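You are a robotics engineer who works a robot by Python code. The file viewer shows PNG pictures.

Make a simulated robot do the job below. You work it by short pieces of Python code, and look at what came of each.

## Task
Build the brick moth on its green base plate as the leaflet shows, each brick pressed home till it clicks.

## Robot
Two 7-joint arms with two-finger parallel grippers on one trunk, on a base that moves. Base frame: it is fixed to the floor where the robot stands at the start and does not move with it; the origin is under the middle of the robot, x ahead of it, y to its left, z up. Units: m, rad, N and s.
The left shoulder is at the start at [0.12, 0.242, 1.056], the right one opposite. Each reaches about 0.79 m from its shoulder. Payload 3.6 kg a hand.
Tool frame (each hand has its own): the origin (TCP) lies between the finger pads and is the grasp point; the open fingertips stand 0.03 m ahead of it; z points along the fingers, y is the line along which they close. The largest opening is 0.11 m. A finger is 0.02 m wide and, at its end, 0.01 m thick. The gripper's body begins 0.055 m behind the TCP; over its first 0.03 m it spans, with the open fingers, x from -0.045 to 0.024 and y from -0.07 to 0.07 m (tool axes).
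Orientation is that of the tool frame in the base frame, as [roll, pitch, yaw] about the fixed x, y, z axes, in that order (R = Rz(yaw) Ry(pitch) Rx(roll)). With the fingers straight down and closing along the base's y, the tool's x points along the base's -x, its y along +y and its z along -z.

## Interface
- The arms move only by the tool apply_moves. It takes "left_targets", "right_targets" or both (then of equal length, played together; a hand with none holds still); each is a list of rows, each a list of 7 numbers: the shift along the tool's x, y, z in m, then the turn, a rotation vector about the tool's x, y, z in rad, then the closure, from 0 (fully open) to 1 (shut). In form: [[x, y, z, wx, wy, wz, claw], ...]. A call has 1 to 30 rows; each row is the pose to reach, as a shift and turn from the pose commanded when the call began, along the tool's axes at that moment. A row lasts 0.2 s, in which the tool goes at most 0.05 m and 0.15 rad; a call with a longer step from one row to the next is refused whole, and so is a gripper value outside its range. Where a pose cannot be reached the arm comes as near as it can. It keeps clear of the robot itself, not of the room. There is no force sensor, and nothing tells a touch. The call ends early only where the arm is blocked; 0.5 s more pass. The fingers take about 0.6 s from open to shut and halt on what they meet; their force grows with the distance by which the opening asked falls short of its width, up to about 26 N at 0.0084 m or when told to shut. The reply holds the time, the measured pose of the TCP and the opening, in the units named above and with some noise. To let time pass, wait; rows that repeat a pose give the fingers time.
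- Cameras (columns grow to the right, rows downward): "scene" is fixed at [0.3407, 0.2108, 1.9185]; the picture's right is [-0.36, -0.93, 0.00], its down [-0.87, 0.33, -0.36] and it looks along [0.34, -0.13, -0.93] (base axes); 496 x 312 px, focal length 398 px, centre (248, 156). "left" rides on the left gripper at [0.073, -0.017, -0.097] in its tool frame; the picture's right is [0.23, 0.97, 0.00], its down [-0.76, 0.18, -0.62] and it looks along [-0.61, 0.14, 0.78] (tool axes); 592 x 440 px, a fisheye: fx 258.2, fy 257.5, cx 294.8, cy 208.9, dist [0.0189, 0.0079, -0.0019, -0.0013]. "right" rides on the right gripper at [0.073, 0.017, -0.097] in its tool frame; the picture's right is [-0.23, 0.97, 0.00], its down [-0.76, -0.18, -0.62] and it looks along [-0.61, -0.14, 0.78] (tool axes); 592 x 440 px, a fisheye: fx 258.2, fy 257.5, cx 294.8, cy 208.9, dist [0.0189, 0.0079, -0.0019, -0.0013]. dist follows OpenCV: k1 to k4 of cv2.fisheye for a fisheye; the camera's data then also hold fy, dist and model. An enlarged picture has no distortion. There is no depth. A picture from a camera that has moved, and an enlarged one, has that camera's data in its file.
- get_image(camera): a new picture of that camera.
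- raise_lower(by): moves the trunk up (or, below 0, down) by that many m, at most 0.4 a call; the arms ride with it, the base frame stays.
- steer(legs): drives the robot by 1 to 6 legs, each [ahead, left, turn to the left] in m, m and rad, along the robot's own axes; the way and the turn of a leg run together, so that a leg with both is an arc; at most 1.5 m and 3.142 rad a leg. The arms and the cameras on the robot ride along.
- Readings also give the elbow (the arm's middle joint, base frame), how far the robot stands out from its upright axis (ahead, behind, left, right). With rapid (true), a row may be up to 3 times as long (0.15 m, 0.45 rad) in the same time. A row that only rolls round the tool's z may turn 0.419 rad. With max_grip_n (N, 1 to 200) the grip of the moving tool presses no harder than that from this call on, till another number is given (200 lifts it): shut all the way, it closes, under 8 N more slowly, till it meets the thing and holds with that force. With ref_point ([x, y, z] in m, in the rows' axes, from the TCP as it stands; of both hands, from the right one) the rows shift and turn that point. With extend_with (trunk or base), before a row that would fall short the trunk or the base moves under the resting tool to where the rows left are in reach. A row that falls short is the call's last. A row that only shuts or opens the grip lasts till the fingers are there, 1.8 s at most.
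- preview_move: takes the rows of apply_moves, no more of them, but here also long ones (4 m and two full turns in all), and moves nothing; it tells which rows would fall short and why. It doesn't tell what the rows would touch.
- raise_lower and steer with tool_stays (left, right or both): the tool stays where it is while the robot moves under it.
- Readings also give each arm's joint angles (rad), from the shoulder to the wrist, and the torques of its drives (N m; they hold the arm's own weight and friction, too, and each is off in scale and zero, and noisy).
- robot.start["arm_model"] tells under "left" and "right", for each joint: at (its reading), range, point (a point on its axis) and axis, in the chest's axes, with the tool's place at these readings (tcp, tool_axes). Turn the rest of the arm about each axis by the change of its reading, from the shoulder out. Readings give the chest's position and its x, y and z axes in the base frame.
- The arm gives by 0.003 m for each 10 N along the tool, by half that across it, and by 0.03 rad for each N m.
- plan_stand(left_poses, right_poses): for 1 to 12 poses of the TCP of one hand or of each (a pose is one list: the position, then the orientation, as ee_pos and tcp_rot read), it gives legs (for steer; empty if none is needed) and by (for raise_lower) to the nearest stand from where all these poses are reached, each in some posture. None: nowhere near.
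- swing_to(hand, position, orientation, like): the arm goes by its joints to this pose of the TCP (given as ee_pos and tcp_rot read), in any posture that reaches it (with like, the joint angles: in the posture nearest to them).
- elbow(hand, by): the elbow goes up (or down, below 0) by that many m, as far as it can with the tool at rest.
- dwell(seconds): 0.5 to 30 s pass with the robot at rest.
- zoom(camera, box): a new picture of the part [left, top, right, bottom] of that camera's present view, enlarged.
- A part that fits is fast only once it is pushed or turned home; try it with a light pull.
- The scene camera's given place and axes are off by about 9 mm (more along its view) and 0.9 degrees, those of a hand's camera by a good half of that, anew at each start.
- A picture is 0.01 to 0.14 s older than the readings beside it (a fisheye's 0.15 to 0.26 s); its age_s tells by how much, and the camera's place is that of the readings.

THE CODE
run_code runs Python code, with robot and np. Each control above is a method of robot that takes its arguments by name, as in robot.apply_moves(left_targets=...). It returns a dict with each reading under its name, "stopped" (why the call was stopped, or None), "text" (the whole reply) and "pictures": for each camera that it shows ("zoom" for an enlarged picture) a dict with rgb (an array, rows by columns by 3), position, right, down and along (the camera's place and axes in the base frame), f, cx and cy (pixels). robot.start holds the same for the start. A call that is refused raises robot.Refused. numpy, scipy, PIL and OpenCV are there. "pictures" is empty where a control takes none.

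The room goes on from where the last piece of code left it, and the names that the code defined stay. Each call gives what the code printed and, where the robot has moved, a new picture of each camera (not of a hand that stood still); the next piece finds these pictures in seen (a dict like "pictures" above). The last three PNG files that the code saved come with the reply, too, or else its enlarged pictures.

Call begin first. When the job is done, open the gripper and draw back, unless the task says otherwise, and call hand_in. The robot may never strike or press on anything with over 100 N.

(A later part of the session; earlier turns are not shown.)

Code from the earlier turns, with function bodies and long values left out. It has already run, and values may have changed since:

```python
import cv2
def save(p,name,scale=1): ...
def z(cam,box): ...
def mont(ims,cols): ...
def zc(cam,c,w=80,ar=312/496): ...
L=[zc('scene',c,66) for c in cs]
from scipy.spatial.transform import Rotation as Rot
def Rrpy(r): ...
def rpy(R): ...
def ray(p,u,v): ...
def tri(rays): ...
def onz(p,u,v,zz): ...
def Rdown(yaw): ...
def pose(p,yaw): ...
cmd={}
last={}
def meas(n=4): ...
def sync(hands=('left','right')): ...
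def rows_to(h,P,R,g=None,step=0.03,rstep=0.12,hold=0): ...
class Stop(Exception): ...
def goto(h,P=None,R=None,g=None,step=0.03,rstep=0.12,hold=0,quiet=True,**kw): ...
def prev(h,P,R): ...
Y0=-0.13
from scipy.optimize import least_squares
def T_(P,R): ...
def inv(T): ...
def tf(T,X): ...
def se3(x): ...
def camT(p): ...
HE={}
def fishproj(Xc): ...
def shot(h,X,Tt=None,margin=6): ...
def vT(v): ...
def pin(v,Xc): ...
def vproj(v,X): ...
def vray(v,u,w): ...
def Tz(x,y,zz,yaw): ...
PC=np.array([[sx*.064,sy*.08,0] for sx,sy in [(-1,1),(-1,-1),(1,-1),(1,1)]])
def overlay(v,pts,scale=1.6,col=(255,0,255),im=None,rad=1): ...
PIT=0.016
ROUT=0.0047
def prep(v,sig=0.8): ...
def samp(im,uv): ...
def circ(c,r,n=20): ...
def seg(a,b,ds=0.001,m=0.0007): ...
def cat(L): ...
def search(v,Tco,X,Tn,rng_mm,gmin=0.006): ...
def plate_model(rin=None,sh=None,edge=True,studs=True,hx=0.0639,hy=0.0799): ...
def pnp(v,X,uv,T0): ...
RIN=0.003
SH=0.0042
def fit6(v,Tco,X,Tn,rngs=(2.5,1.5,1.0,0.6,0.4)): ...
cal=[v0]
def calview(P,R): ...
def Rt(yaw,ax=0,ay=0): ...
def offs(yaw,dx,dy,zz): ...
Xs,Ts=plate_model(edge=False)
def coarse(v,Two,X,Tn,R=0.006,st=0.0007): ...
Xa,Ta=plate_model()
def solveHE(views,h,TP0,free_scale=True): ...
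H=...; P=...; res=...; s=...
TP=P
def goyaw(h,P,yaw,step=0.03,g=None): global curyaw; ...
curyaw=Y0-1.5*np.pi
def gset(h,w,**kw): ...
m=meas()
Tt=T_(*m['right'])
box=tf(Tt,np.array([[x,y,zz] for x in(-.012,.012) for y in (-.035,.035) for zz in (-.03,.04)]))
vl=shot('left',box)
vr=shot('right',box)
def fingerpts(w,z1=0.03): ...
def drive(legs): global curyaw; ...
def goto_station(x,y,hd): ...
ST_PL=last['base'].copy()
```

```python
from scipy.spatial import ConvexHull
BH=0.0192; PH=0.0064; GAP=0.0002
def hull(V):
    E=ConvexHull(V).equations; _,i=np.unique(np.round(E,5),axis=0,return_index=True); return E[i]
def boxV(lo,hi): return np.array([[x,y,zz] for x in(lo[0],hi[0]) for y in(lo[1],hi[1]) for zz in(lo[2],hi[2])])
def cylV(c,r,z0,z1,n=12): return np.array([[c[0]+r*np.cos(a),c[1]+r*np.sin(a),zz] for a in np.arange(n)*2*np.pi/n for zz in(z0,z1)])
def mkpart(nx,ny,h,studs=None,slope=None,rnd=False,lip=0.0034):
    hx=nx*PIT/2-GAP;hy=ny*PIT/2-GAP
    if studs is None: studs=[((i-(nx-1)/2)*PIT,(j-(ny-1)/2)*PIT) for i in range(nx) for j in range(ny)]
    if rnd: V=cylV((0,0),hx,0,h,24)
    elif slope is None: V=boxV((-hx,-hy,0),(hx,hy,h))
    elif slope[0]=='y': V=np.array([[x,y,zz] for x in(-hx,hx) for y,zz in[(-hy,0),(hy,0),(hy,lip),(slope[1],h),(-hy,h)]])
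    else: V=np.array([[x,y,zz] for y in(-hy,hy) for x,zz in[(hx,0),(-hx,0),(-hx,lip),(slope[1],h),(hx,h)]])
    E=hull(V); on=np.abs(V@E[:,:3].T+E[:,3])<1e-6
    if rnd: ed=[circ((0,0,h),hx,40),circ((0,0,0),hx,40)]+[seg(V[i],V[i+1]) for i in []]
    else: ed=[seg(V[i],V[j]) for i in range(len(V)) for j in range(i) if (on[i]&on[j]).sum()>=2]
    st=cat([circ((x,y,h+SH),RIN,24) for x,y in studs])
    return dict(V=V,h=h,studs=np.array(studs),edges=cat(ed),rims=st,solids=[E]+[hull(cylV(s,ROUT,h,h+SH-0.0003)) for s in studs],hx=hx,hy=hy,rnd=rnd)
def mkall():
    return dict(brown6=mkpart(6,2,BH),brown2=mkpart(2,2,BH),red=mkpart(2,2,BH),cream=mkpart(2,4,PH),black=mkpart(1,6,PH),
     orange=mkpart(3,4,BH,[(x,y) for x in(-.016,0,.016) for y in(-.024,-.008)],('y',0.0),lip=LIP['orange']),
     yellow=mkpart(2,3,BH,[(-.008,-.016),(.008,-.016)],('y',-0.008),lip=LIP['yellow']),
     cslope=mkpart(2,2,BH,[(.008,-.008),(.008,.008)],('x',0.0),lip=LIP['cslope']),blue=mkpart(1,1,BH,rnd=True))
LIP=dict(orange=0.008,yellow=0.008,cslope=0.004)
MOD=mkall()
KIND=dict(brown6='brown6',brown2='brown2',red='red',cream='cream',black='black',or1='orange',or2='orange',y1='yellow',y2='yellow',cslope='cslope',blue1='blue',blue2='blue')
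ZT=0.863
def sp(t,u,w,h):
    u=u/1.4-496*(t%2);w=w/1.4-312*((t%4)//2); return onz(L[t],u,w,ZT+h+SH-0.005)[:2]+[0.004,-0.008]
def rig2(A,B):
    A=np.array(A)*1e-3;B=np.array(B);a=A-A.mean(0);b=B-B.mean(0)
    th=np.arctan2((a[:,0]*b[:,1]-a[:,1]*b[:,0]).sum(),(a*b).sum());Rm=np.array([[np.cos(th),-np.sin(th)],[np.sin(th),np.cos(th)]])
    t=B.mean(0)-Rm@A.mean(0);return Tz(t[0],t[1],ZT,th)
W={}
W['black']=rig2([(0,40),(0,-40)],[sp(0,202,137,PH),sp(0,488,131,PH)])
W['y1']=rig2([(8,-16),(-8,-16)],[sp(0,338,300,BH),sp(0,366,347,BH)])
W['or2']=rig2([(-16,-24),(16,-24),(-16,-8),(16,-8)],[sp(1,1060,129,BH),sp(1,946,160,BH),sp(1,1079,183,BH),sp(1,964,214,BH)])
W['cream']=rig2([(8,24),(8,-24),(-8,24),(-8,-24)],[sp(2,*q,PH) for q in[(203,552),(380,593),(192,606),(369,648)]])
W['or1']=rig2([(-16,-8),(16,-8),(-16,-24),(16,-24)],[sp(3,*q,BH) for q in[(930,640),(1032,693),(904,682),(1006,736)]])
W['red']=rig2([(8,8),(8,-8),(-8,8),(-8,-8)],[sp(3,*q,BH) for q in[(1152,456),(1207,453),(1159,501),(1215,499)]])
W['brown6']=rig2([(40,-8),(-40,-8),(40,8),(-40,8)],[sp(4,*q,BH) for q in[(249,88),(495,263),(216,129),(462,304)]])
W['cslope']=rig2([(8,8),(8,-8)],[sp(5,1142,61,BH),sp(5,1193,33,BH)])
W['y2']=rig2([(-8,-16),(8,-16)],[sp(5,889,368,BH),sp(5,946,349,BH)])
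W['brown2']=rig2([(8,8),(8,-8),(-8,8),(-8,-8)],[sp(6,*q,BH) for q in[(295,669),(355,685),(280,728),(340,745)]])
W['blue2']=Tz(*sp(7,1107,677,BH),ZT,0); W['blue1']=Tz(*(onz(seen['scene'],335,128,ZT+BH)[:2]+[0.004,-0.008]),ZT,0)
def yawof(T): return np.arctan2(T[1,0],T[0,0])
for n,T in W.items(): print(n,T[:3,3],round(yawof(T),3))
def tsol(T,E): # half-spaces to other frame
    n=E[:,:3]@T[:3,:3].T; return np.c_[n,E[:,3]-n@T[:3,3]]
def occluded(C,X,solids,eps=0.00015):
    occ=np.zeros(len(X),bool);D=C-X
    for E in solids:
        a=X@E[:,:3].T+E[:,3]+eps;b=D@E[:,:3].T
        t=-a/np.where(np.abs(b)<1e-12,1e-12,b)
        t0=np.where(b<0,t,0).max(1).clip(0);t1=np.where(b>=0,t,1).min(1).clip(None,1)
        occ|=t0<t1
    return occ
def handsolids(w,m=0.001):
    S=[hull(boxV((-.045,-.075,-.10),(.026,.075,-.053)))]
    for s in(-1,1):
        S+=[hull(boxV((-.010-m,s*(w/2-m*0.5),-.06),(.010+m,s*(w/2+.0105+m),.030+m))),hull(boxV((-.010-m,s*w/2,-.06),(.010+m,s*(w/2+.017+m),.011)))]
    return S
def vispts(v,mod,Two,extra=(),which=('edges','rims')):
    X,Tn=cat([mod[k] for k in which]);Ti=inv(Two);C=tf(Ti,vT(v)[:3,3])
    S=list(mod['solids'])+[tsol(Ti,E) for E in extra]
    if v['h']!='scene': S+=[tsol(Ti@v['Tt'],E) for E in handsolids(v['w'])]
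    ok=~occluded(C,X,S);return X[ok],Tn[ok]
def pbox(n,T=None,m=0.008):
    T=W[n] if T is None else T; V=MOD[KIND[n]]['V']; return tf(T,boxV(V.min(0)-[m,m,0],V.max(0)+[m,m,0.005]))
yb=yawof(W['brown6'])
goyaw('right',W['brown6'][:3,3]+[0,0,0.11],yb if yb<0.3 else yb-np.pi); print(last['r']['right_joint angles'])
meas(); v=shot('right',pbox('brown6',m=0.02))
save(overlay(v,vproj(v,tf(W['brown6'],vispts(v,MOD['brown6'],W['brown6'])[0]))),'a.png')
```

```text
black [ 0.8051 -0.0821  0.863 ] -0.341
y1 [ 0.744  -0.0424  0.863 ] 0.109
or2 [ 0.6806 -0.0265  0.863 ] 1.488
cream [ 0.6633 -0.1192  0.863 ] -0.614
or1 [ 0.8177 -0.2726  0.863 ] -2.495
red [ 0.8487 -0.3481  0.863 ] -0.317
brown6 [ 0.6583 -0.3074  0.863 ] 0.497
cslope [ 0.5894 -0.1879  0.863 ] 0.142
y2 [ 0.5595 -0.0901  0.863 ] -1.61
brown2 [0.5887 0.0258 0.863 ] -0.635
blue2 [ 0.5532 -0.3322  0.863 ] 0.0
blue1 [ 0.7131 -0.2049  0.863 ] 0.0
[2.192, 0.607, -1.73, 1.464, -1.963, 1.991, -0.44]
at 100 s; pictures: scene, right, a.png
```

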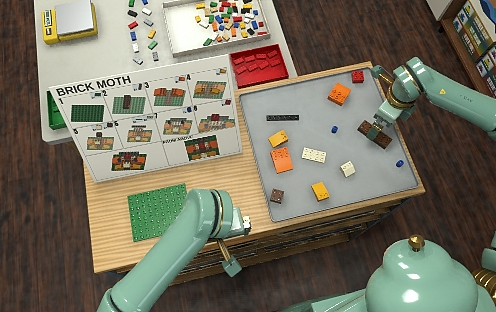

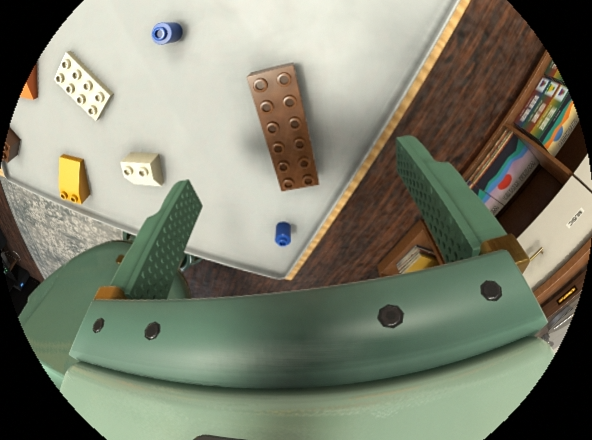

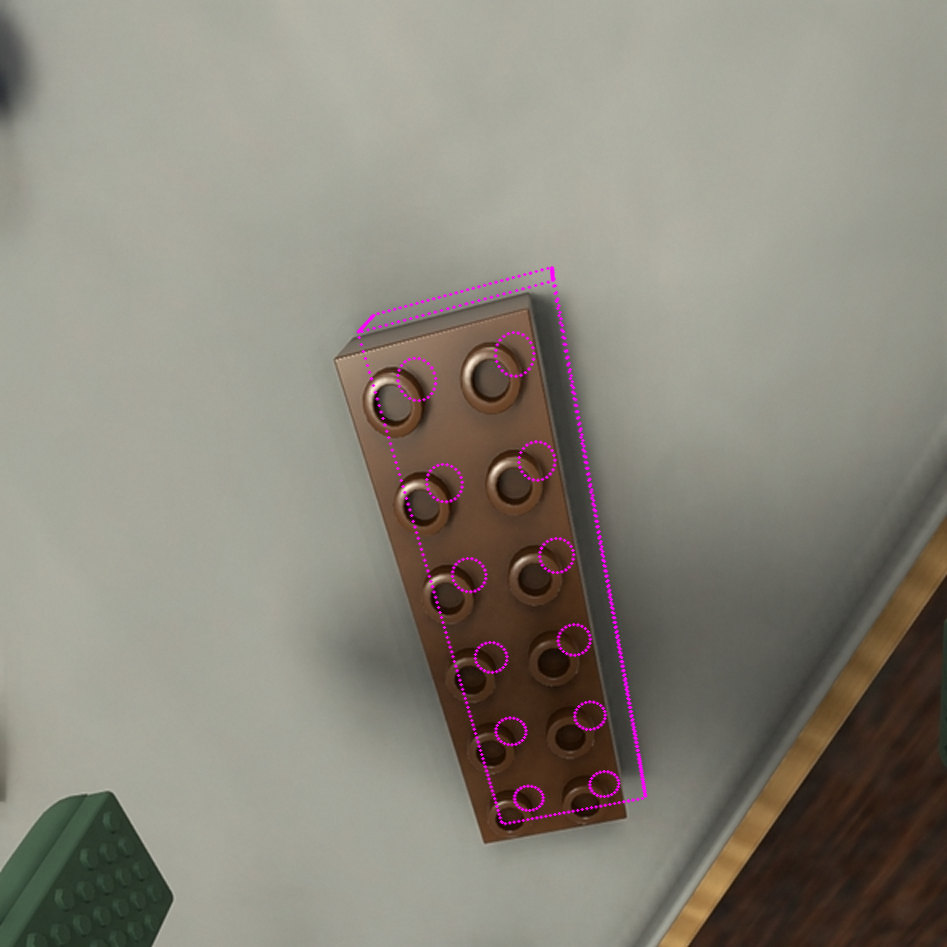

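```python
def fitobj(vs,mod,Two,dof='xyzw',rngs=(1.5,1.0,0.6,0.4,0.3),extra=(),which=('edges','rims'),prior=None):
    if isinstance(vs,dict): vs=[vs]
    ix=[dict(x=0,y=1,z=2,r=3,p=4,w=5)[c] for c in dof]
    def full(x):
        y=np.zeros(6);y[ix]=x;return y
    for rng in rngs:
        D=[];N=0
        for v in vs:
            X,Tn=vispts(v,mod,Two,extra,which);Tcw=inv(vT(v));idx,uv,n,k,g=search(v,Tcw@Two,X,Tn,rng);D.append((v,Tcw,X[idx],uv,n,k));N+=len(X)
        def f(x):
            T=Two@se3(full(x));return np.concatenate([((pin(v,tf(Tcw@T,X))-uv)*n).sum(1)/k for v,Tcw,X,uv,n,k in D])
        s=least_squares(f,np.zeros(len(ix)),loss='cauchy',f_scale=max(0.06,rng/5),x_scale=np.array([1e-3]*3+[2e-2]*3)[ix])
        Two=Two@se3(full(s.x))
    return Two,np.median(np.abs(s.fun)),np.sum(np.abs(s.fun)<0.15)/N
def locate(n,v,R=0.008,dof='xyzw',T=None):
    mod=MOD[KIND[n]];T=W[n] if T is None else T
    if R>0: T=coarse(v,T,*vispts(v,mod,T),R,0.0006)
    T,e,fr=fitobj(v,mod,T,dof); print(n,'pos',T[:3,3]*1e3,'rpy',rpy(T[:3,:3]),'res',round(e,3),'inl',round(fr,2)); return T
def show(v,items,scale=1.5):
    im=None
    for mod,T in items: im=overlay(v,vproj(v,tf(T,vispts(v,mod,T)[0])),scale,im=im,rad=0.8)
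    return im
W['brown6']=locate('brown6',v); vb=[v]
goyaw('right',W['brown6'][:3,3]+[0,0,0.08],curyaw+np.pi/2); meas(); v=shot('right',pbox('brown6')); vb.append(v); T1=locate('brown6',v,0.003)
goyaw('right',W['brown6'][:3,3]+[0,0,0.08],yb-0.6); meas(); v=shot('right',pbox('brown6')); vb.append(v); T2=locate('brown6',v,0.003)
# free dims
Ts_=[W['brown6'],T1,T2]
def fitdims(vs,Ts_,mod,h0):
    D=[]
    for v,T in zip(vs,Ts_):
        for wh in('edges','rims'):
            X,Tn=vispts(v,mod,T,which=(wh,));Tco=inv(vT(v))@T;idx,uv,n,k,g=search(v,Tco,X,Tn,0.6);D.append((v,Tco,X[idx],uv,n,k,wh))
    def f(x):
        o=[]
        for i,(v,Tco,X,uv,n,k,wh) in enumerate(D):
            X=X.copy()
            if wh=='rims': X[:,2]+=x[0]+x[1]
            else:
                X[:,2]*=1+x[0]/h0;X[:,0]*=1+x[2]/mod['hx'];X[:,1]*=1+x[2]/mod['hy']
            o.append(((pin(v,tf(Tco@se3(x[3+6*(i//2):9+6*(i//2)]),X))-uv)*n).sum(1)/k)
        return np.concatenate(o)
    s=least_squares(f,np.zeros(3+6*len(vs)),loss='cauchy',f_scale=0.08,x_scale=1e-3)
    print('h',(h0+s.x[0])*1e3,'SH',(SH+s.x[1])*1e3,'gap',(GAP-s.x[2])*1e3,np.median(np.abs(s.fun)),s.x[3:].reshape(-1,6)*1e3)
fitdims(vb,Ts_,MOD['brown6'],BH)
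save(np.hstack([show(vb[1],[(MOD['brown6'],T1)]),show(vb[2],[(MOD['brown6'],T2)])]),'a.png')
```

```text
brown6 pos [ 654.202  -304.5697  866.0333] rpy [0.     0.     0.4954] res 0.057 inl 0.91
brown6 pos [ 654.2893 -303.9047  864.703 ] rpy [0.     0.     0.4956] res 0.059 inl 0.92
brown6 pos [ 655.0134 -303.6418  864.3222] rpy [0.     0.     0.4948] res 0.066 inl 0.83
h 19.109318257724425 SH 4.046875943528769 gap 0.31848791138937976 0.03440799196430738 [[ 0.2193 -0.1114  0.712  -1.4896 -3.5919 -0.3738]
 [ 0.036   0.2619  0.666  -0.4577  0.3575  0.2243]
 [-0.2138  0.2762  0.7619  3.683   4.4874 -1.4054]]
at 109 s; pictures: scene, right, a.png
```

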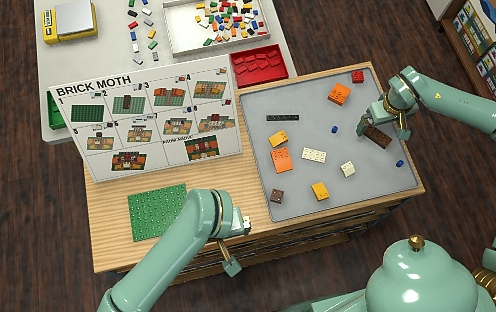

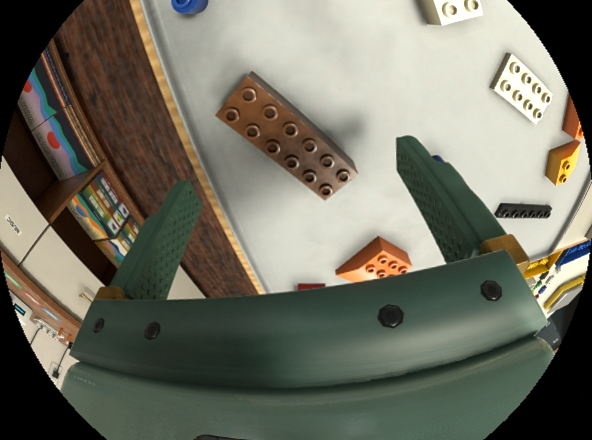

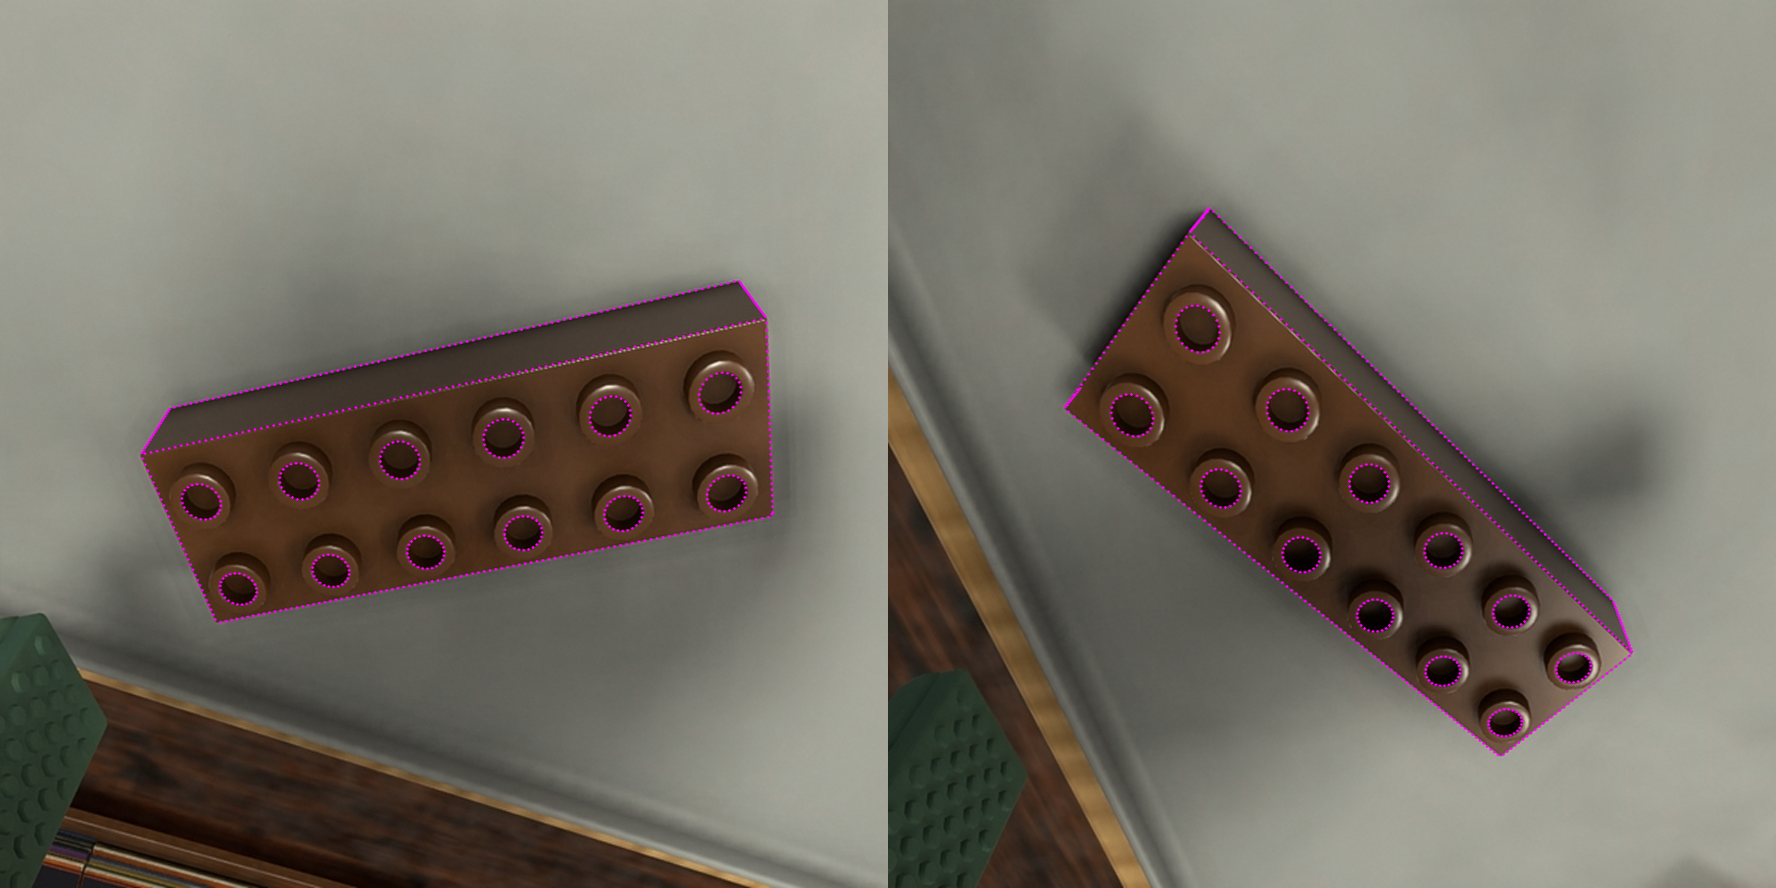

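```python
SH=0.0040;GAP=0.0003;MOD=mkall();ZT=0.8655
for n in W: W[n][2,3]=ZT
TP[2,3]+=0.0002
Xs,Ts=plate_model(edge=False,sh=SH); Xe,Te=plate_model(studs=False,hx=0.0637,hy=0.0797)
PLATE=dict(V=boxV((-.0637,-.0797,-.0064),(.0637,.0797,0)),edges=(Xe,Te),rims=(Xs,Ts),solids=[])
def Gmat(x,y,tip,a):
    """tool pose in the part's frame: fingertips 'tip' above its bottom, tool yaw a"""
    return T_([x,y,tip+0.030],Rdown(a))
def toolyaw(R): return np.arctan2(-R[1,0],-R[0,0])
def servo(Tgoal,step=0.01,g=None):
    """shift the command by what the measured pose lacks"""
    Tm=T_(*last['right']); D=Tgoal@inv(Tm)
    P=cmd['right'][0]+(Tgoal[:3,3]-Tm[:3,3]); R=D[:3,:3]@cmd['right'][1]
    goto('right',P,R,step=step,g=g); return meas(5)
def up(T,dz): 
    T=T.copy();T[2,3]+=dz;return T
def approach(n,G,wopen,yaw,R0=0.01,hs=(0.06,0.026)):
    Tg=W[n]@G
    a=toolyaw(Tg[:3,:3]); a+=2*np.pi*np.round((yaw-a)/(2*np.pi))
    goyaw('right',up(Tg,hs[0])[:3,3],a,g=1-wopen/0.11); meas()
    v=shot('right',pbox(n,m=0.012)); dof='xyz' if MOD[KIND[n]]['rnd'] else 'xyzw'
    W[n]=locate(n,v,R0,dof)
    for hh in hs[1:]:
        servo(up(W[n]@G,hh)); v=shot('right',pbox(n)); W[n]=locate(n,v,0.002,dof)
    print('tool off (mm)',tf(inv(W[n]@G),last['right'][0])*1e3,'q',last['right_q'])
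    return v
def descend(n,G):
    servo(W[n]@G,step=0.006); v=shot('right',pbox(n)); dof='xyz' if MOD[KIND[n]]['rnd'] else 'xyzw'
    W[n]=locate(n,v,0,dof); E=inv(W[n]@G)@T_(*last['right'])
    print('tool off (mm, mrad)',E[:3,3]*1e3,Rot.from_matrix(E[:3,:3]).as_rotvec()*1e3); return v
W['brown6']=T2
G=Gmat(0,0,0.0065,np.pi)
v1=approach('brown6',G,0.05,-2.6,0.003)
v2=descend('brown6',G)
save(np.hstack([show(v1,[(MOD['brown6'],W['brown6'])]),show(v2,[(MOD['brown6'],W['brown6'])])]),'a.png')
```

```text
brown6 pos [ 655.3254 -304.8801  865.1925] rpy [0.    0.    0.494] res 0.077 inl 0.8
brown6 pos [ 655.0919 -305.2019  864.6289] rpy [0.     0.     0.4948] res 0.076 inl 0.81
tool off (mm) [  0.8722   0.1275 -25.5711] q [ 2.108  0.623 -1.738  1.522 -1.981  1.897 -0.358]
brown6 pos [ 654.5039 -304.3035  866.4067] rpy [0.     0.     0.4966] res 0.057 inl 0.89
tool off (mm, mrad) [-0.1299 -0.1881 -0.4733] [-1.585  -2.0061  7.6287]
at 123 s; pictures: scene, right, a.png
```

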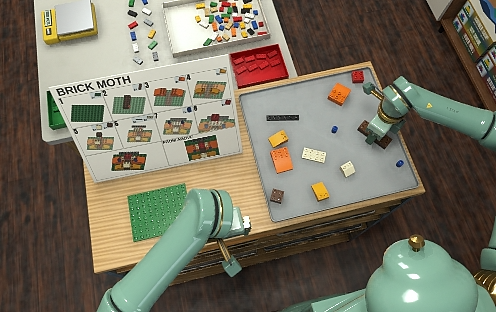

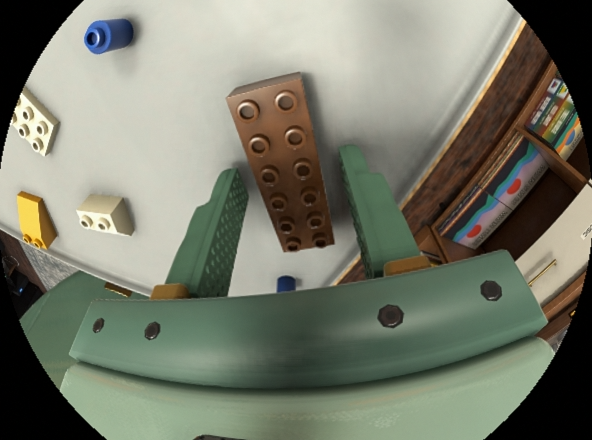

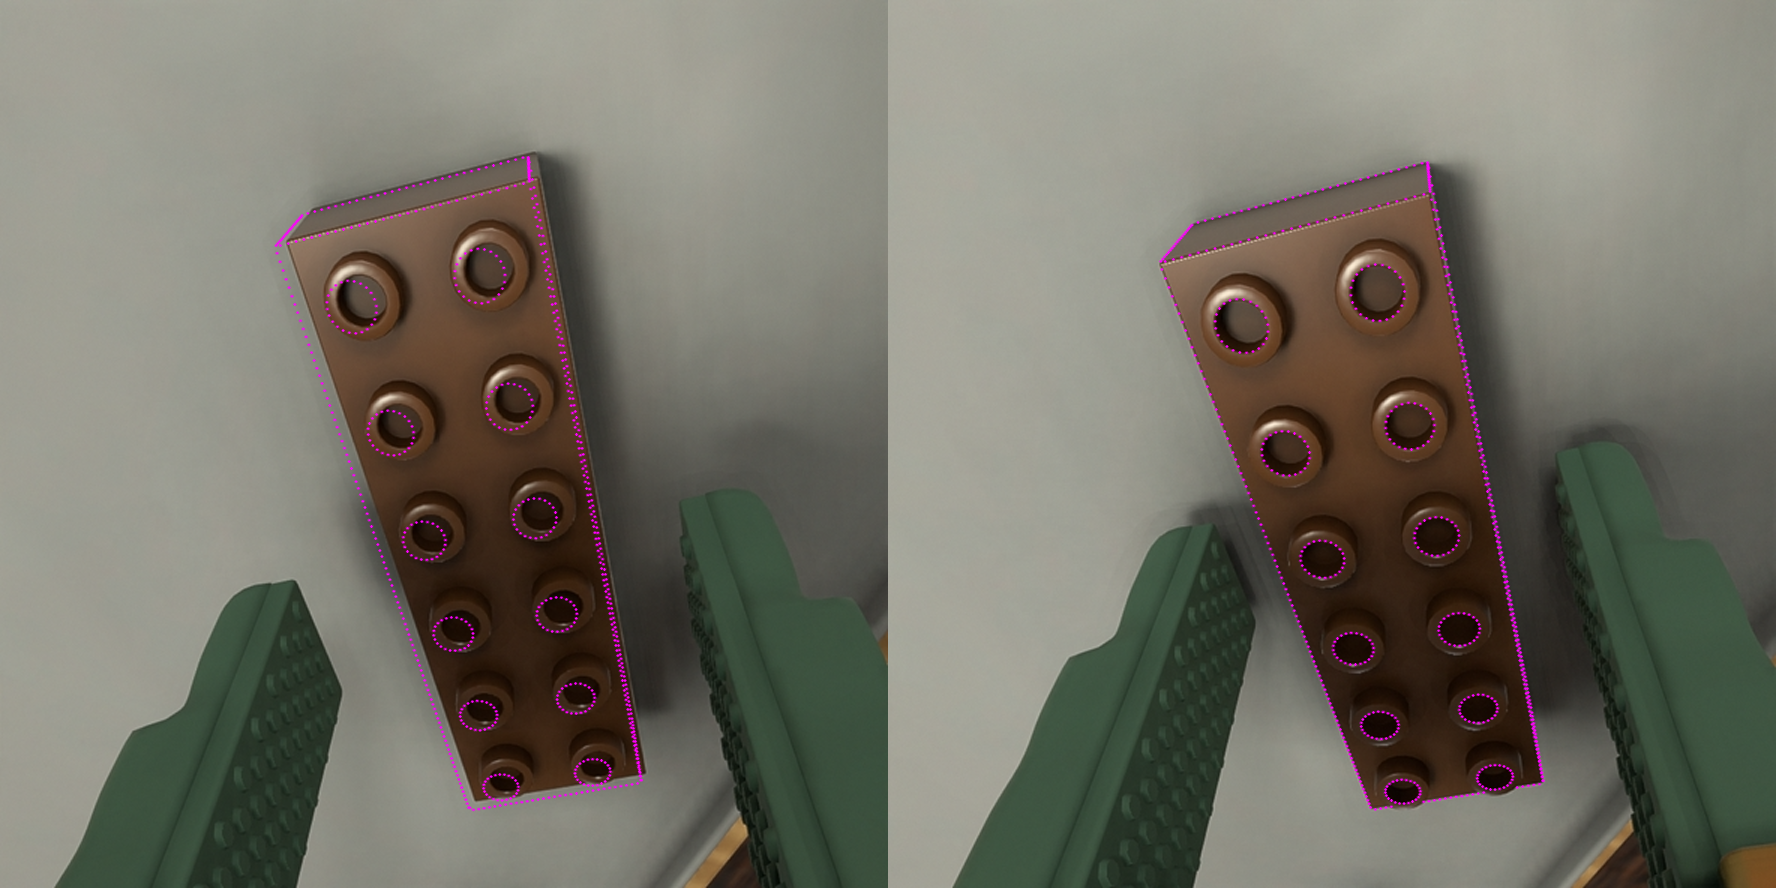

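```python
def rel(n,dof='xyzrpw',R=0.002):
    v=shot('right',pbox(n)); mod=MOD[KIND[n]]; T=coarse(v,W[n],*vispts(v,mod,W[n]),R,0.0005)
    T,e,fr=fitobj(v,mod,T,dof); return inv(T)@v['Tt'],e
def v6(T): return np.r_[T[:3,3],Rot.from_matrix(T[:3,:3]).as_rotvec()]*1e3
Wb=W['brown6'].copy(); c0=T_(*cmd['right']); 
def row(tag):
    m=meas(5);Tr,e=rel('brown6')
    print(tag,'cmd',v6(inv(c0)@T_(*cmd['right']))[:3].round(2),'meas',v6(inv(c0)@T_(*m['right'])).round(2),'cam',v6(inv(c0)@Wb@Tr).round(2))
row('rest');row('rest');robot.dwell(seconds=10);row('rest')
for d in [(0,0,-10),(0,0,-5),(0,0,-3),(0,0,-1),(0,0,0),(1,0,0),(2,0,0),(1,0,0),(0,0,0),(0,1,0),(0,0,0),(0,-1,0),(0,-.5,0),(0,0,0)]:
    goto('right',tf(c0,np.array(d)*1e-3),step=0.005);row('mv  ')
```

```text
rest cmd [0. 0. 0.] meas [ 1.29 -0.33 -0.83 -2.76  2.    1.15] cam [ 1.36 -0.18 -0.88  2.42 -1.14  0.48]
rest cmd [0. 0. 0.] meas [ 1.29 -0.33 -0.89 -2.76  2.    1.15] cam [ 1.37 -0.18 -0.88  2.38 -0.75  0.54]
rest cmd [0. 0. 0.] meas [ 1.29 -0.33 -0.89 -2.76  2.    1.15] cam [ 1.37 -0.18 -0.89  2.38 -0.84  0.42]
mv   cmd [  0.   0. -10.] meas [ 0.09 -0.28 -9.9  -2.76  2.    1.15] cam [  1.05  -0.32 -10.71   4.12  -1.02   0.54]
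mv   cmd [-0.  0. -5.] meas [ 0.97  0.46 -3.97 -2.76  2.    1.15] cam [ 1.57 -0.12 -6.11  3.1  -1.27  0.5 ]
mv   cmd [-0.  0. -3.] meas [ 0.97 -0.16 -1.99 -2.76  2.    1.15] cam [ 1.4  -0.55 -3.47  4.01 -1.24  0.29]
mv   cmd [-0.  0. -1.] meas [ 0.1  -0.47 -0.88 -2.76  2.    1.15] cam [ 1.03 -0.17 -1.66  2.9  -1.41  0.45]
mv   cmd [0. 0. 0.] meas [ 1.46  0.44  0.11 -2.76  2.    1.15] cam [ 1.36 -0.32 -0.43  3.53 -1.01  0.52]
mv   cmd [1. 0. 0.] meas [ 0.43 -0.45 -0.38 -2.76  2.    1.15] cam [ 1.85 -0.03 -0.82  2.27 -0.59  0.48]
mv   cmd [2. 0. 0.] meas [ 2.87  0.56  0.49 -2.76  2.    1.15] cam [ 3.25  0.17 -0.57  1.13 -0.9   0.45]
mv   cmd [1. 0. 0.] meas [ 1.6   1.24  2.09 -2.76  2.    1.15] cam [ 2.16 -0.04 -0.38  2.57 -1.14  0.44]
mv   cmd [0. 0. 0.] meas [ 0.04 -0.3   0.92 -2.76  2.    1.15] cam [ 1.07 -0.3  -0.09  3.55 -0.49  0.63]
mv   cmd [-0.  1.  0.] meas [ 0.17  1.34 -0.9  -2.76  2.    1.15] cam [ 0.84  0.58 -0.48 -0.11 -1.06  0.62]
mv   cmd [0. 0. 0.] meas [ 0.17  1.34 -0.9  -2.76  2.    1.15] cam [ 0.83  0.58 -0.47 -0.1  -0.98  0.66]
mv   cmd [-0. -1.  0.] meas [ 0.59 -1.72  0.62 -2.76  2.    1.15] cam [  1.32  -1.14  -0.4  -15.16   0.09  -0.32]
mv   cmd [-0.  -0.5  0. ] meas [ 0.58 -1.73  0.62 -2.76  2.    1.15] cam [  1.33  -1.14  -0.41 -15.5    0.19  -0.28]
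mv   cmd [0. 0. 0.] meas [ 0.21 -1.25  0.84 -2.76  2.    1.15] cam [ 0.84 -0.41  0.02  4.   -0.92  0.54]
at 184 s; pictures: scene, 347_zoom.png, 354_zoom.png, 361_zoom.png
```

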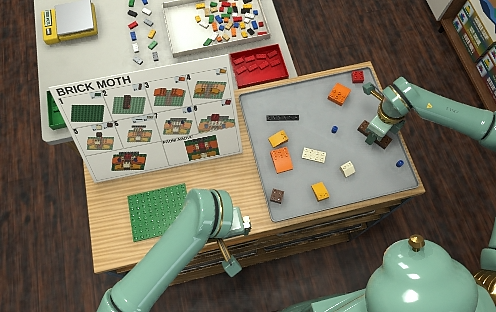

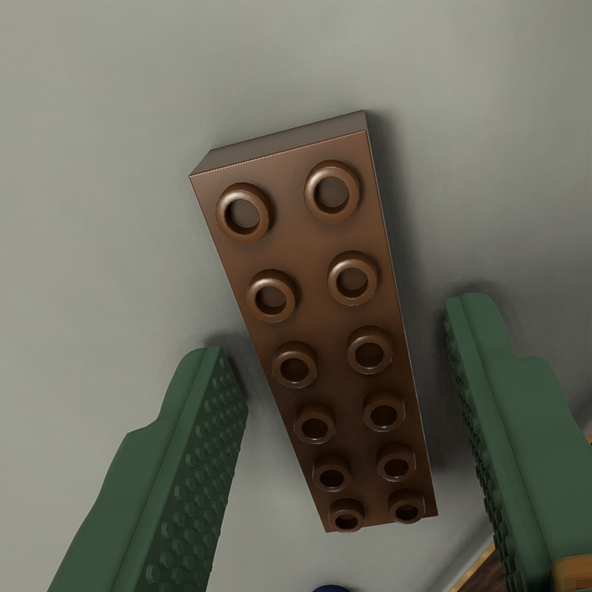

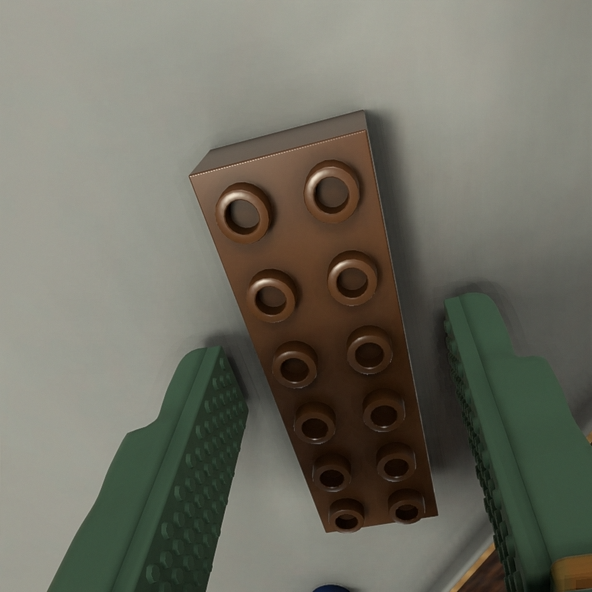

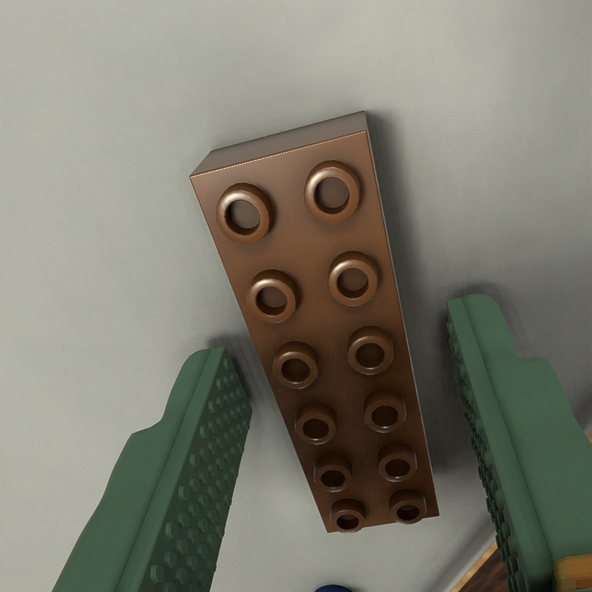

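```python
_shot=shot
def shot(h,X,Tt=None,margin=6): return _shot(h,X,T_(*cmd[h]) if Tt is None else Tt,margin)
def Tc(): return T_(*cmd['right'])
def settle(): return meas(1)
def servo(Tgoal,step=0.01,g=None):
    goto('right',Tgoal[:3,3],Tgoal[:3,:3],step=step,g=g); return settle()
def approach(n,G,wopen,yaw,R0=0.01,hs=(0.06,0.026)):
    Tg=W[n]@G
    a=toolyaw(Tg[:3,:3]); a+=2*np.pi*np.round((yaw-a)/(2*np.pi))
    goyaw('right',up(Tg,hs[0])[:3,3],a,g=1-wopen/0.11); settle()
    v=shot('right',pbox(n,m=0.012)); dof='xyz' if MOD[KIND[n]]['rnd'] else 'xyzw'
    W[n]=locate(n,v,R0,dof)
    for hh in hs[1:]:
        servo(up(W[n]@G,hh)); v=shot('right',pbox(n)); W[n]=locate(n,v,0.002,dof)
    print('tool off (mm)',v6(inv(W[n]@G)@Tc()).round(2),'q',last['right_q'])
    return v
def descend(n,G):
    servo(W[n]@G,step=0.006); v=shot('right',pbox(n)); dof='xyz' if MOD[KIND[n]]['rnd'] else 'xyzw'
    W[n]=locate(n,v,0.001,dof); print('tool off (mm, mrad)',v6(inv(W[n]@G)@Tc()).round(2)); return v
INH={}
def inhand(n,dof='xyzw',R=0.002):
    T=Tc()@INH[n]; v=shot('right',pbox(n,T,0.005)); mod=MOD[KIND[n]]
    if R>0: T=coarse(v,T,*vispts(v,mod,T),R,0.0004)
    T,e,fr=fitobj(v,mod,T,dof); INH[n]=inv(Tc())@T
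    print('in hand, vs nominal',v6(GR[n]@INH[n]).round(2),'res',round(e,3),'inl',round(fr,2),'w',round(last['right_w']*1e3,1)); return v,T
GR={}
v=shot('right',pbox('brown6')); W['brown6']=locate('brown6',v,0.002)
GR['brown6']=G; INH['brown6']=inv(Tc())@W['brown6']; print(v6(G@INH['brown6']))
goto('right',g=1.0,max_grip_n=200); settle()
v1,T1=inhand('brown6')
servo(up(Tc(),0.03),step=0.006)
v2,T2=inhand('brown6'); 
print(v6(G@inv(Tc())@fitobj(v2,MOD['brown6'],T2,'xyzrpw')[0]))
save(np.hstack([show(v1,[(MOD['brown6'],T1)]),show(v2,[(MOD['brown6'],T2)])]),'a.png')
```

```text
brown6 pos [ 654.0296 -305.1414  866.4318] rpy [0.     0.     0.4971] res 0.053 inl 0.92
[ 0.7587 -0.4183  0.4164 -1.1865 -3.9997  6.9504]
in hand, vs nominal [ 0.33 -0.18  0.17 -1.19 -4.    7.35] res 0.04 inl 0.94 w 30.5
in hand, vs nominal [ 0.32 -0.2   0.2  -1.19 -4.    7.01] res 0.042 inl 0.91 w 30.5
[ 0.3133 -0.1742  0.1733 -0.3035 -4.0963  7.1899]
at 187 s; pictures: scene, right, a.png
```

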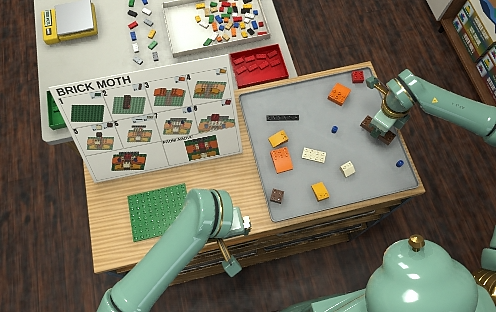

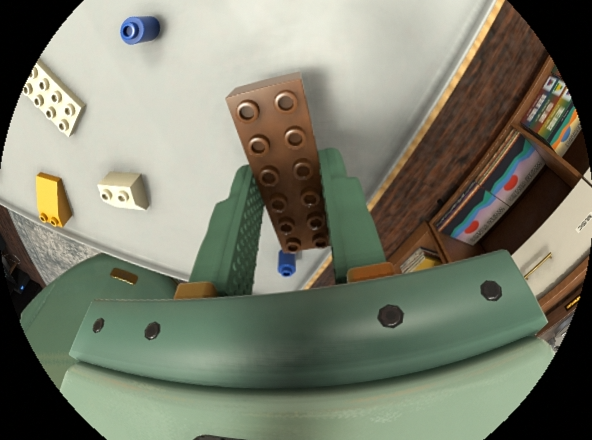

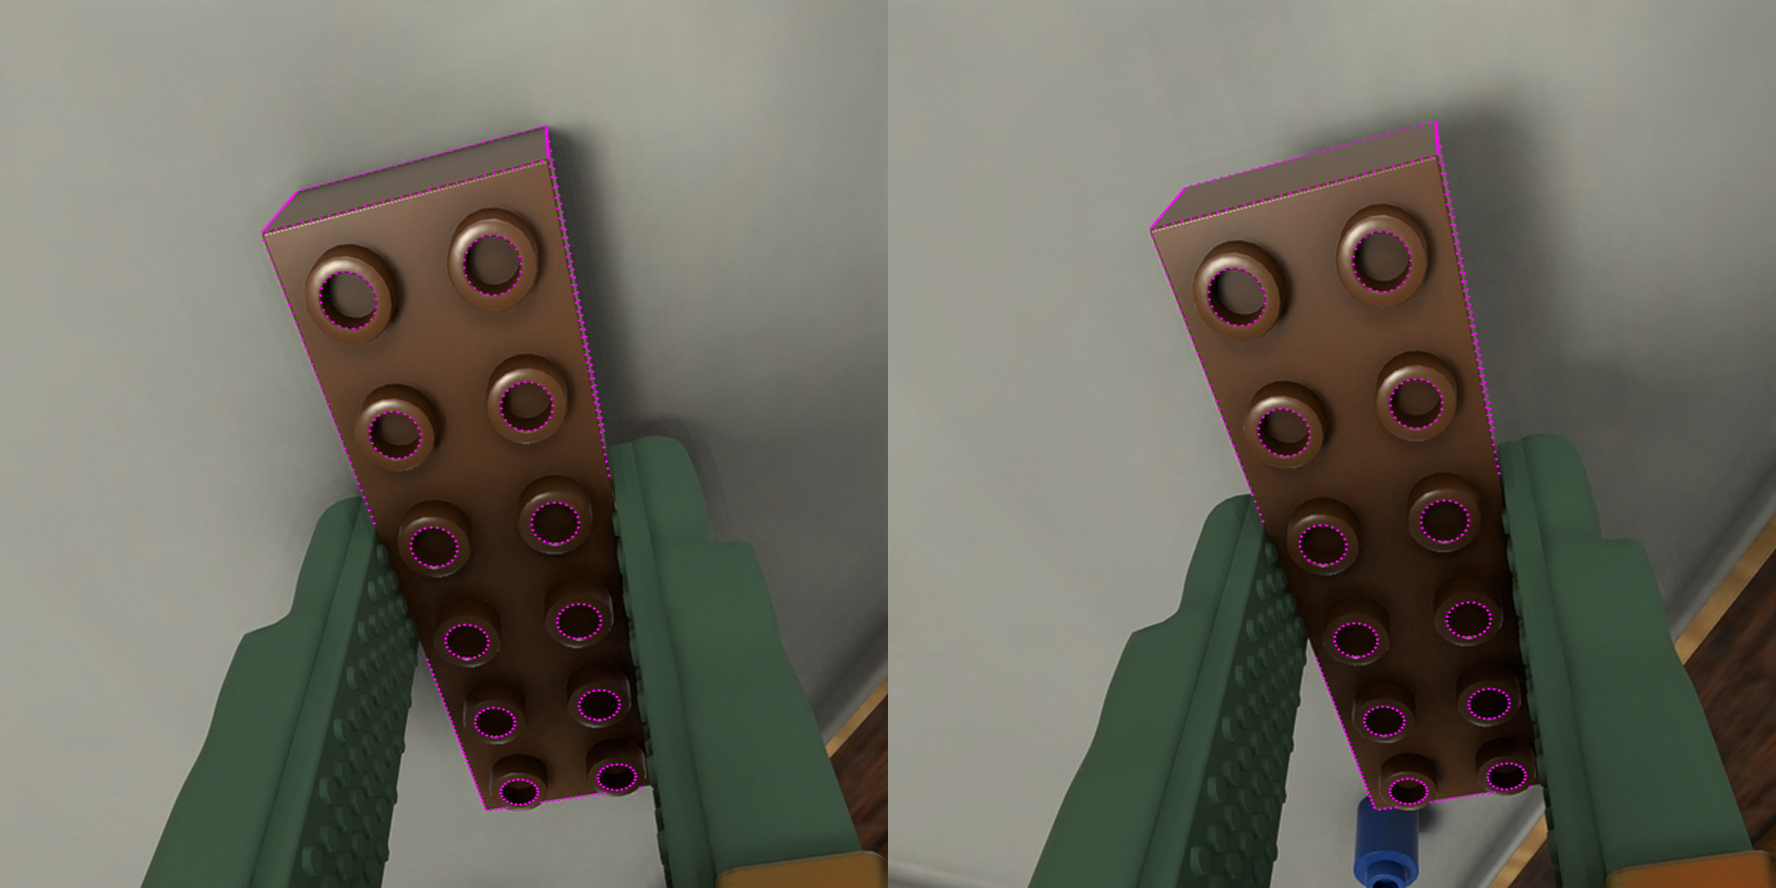

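```python
TG=dict(brown6=Tz(-.016,0,0,0),or_L=Tz(.008,.048,0,0),or_R=Tz(.008,-.048,0,np.pi),y_L=Tz(-.048,.040,0,0),y_R=Tz(-.048,-.040,0,np.pi),
 cslope=Tz(-.048,0,BH,0),brown2=Tz(.048,0,0,0),black=Tz(.056,0,BH,0),cream=Tz(.016,0,BH,0),blue_L=Tz(-.008,.040,BH,0),blue_R=Tz(-.008,-.040,BH,0),red=Tz(.016,0,BH+PH,0))
PLACED={}
def asm(skip=()):
    E=[PLATE['edges']];Rm=[PLATE['rims']];S=[]
    for n,T in PLACED.items():
        m=MOD[KIND[n]]; S+=[tsol(T,e) for e in m['solids']]
        if n in skip: continue
        Rm.append((tf(T,m['rims'][0]),m['rims'][1]@T[:3,:3].T))
    return dict(edges=cat(E),rims=cat(Rm),solids=S)
def heldsol(n,T=None,m=0.001):
    T=Tc()@INH[n] if T is None else T; V=MOD[KIND[n]]['V']
    return [tsol(T,hull(boxV(V.min(0)-m,V.max(0)+[m,m,0.0045])))]
def locplate(held=None,R=0.0,skip=(),pr=True):
    global TP
    v=shot('right',tf(TP,np.r_[PC,PC*0.8+[0,0,0.025]]),margin=6+R*1000); A=asm(skip); ex=heldsol(held) if held else []
    T=TP
    if R>0: T=coarse(v,T,*[a[::2] for a in vispts(v,A,T,ex)],R,0.0006)
    T,e,fr=fitobj(v,A,T,'xyzrpw',rngs=(1.2,0.8,0.5,0.4,0.3),extra=ex)
    if pr: print('plate moved',v6(inv(TP)@T).round(2),'res',round(e,3),'inl',round(fr,2))
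    TP=T; return v
def carry_to_plate(yaw):
    servo(up(Tc(),1.0-cmd['right'][0][2]),step=0.02)
    b=last['base'];c,s=np.cos(b[2]),np.sin(b[2]); loc=np.array([0.50,-0.08])
    goyaw('right',[b[0]+c*loc[0]-s*loc[1],b[1]+s*loc[0]+c*loc[1],1.01],yaw+b[2]-ST_PL[2]); settle()
    goto_station(*ST_PL)
def goal(n,Tt,h): return TP@up(Tt,h)@inv(INH[n])
def err(n,Tt): return v6(inv(TP@Tt)@Tc()@INH[n])
carry_to_plate(Y0)
n='brown6'; Tt=TG['brown6']@Tz(0,0,0,np.pi)
print(toolyaw(goal(n,Tt,0)[:3,:3]))
servo(goal(n,Tt,0.05),step=0.02)
v=locplate(n,0.005); v2,T2=inhand(n); print(err(n,Tt).round(2))
save(np.hstack([show(v,[(asm(),TP)]),show(v2,[(MOD[n],T2)])]),'a.png')
```

```text
base [ 0.1572  0.4266 -0.137 ] right [0.6418 0.2744 1.0079] yaw -0.1375926535897933
-0.13727863331913365
plate moved [ 0.29 -0.27 -1.4  -1.92  0.13  2.53] res 0.043 inl 0.86
in hand, vs nominal [ 0.38 -0.21  0.4  -1.18 -4.    5.93] res 0.041 inl 0.87 w 30.5
[ 0.36 -0.21 51.59 -1.92  0.13 -3.6 ]
at 203 s; pictures: scene, right, left, a.png
```

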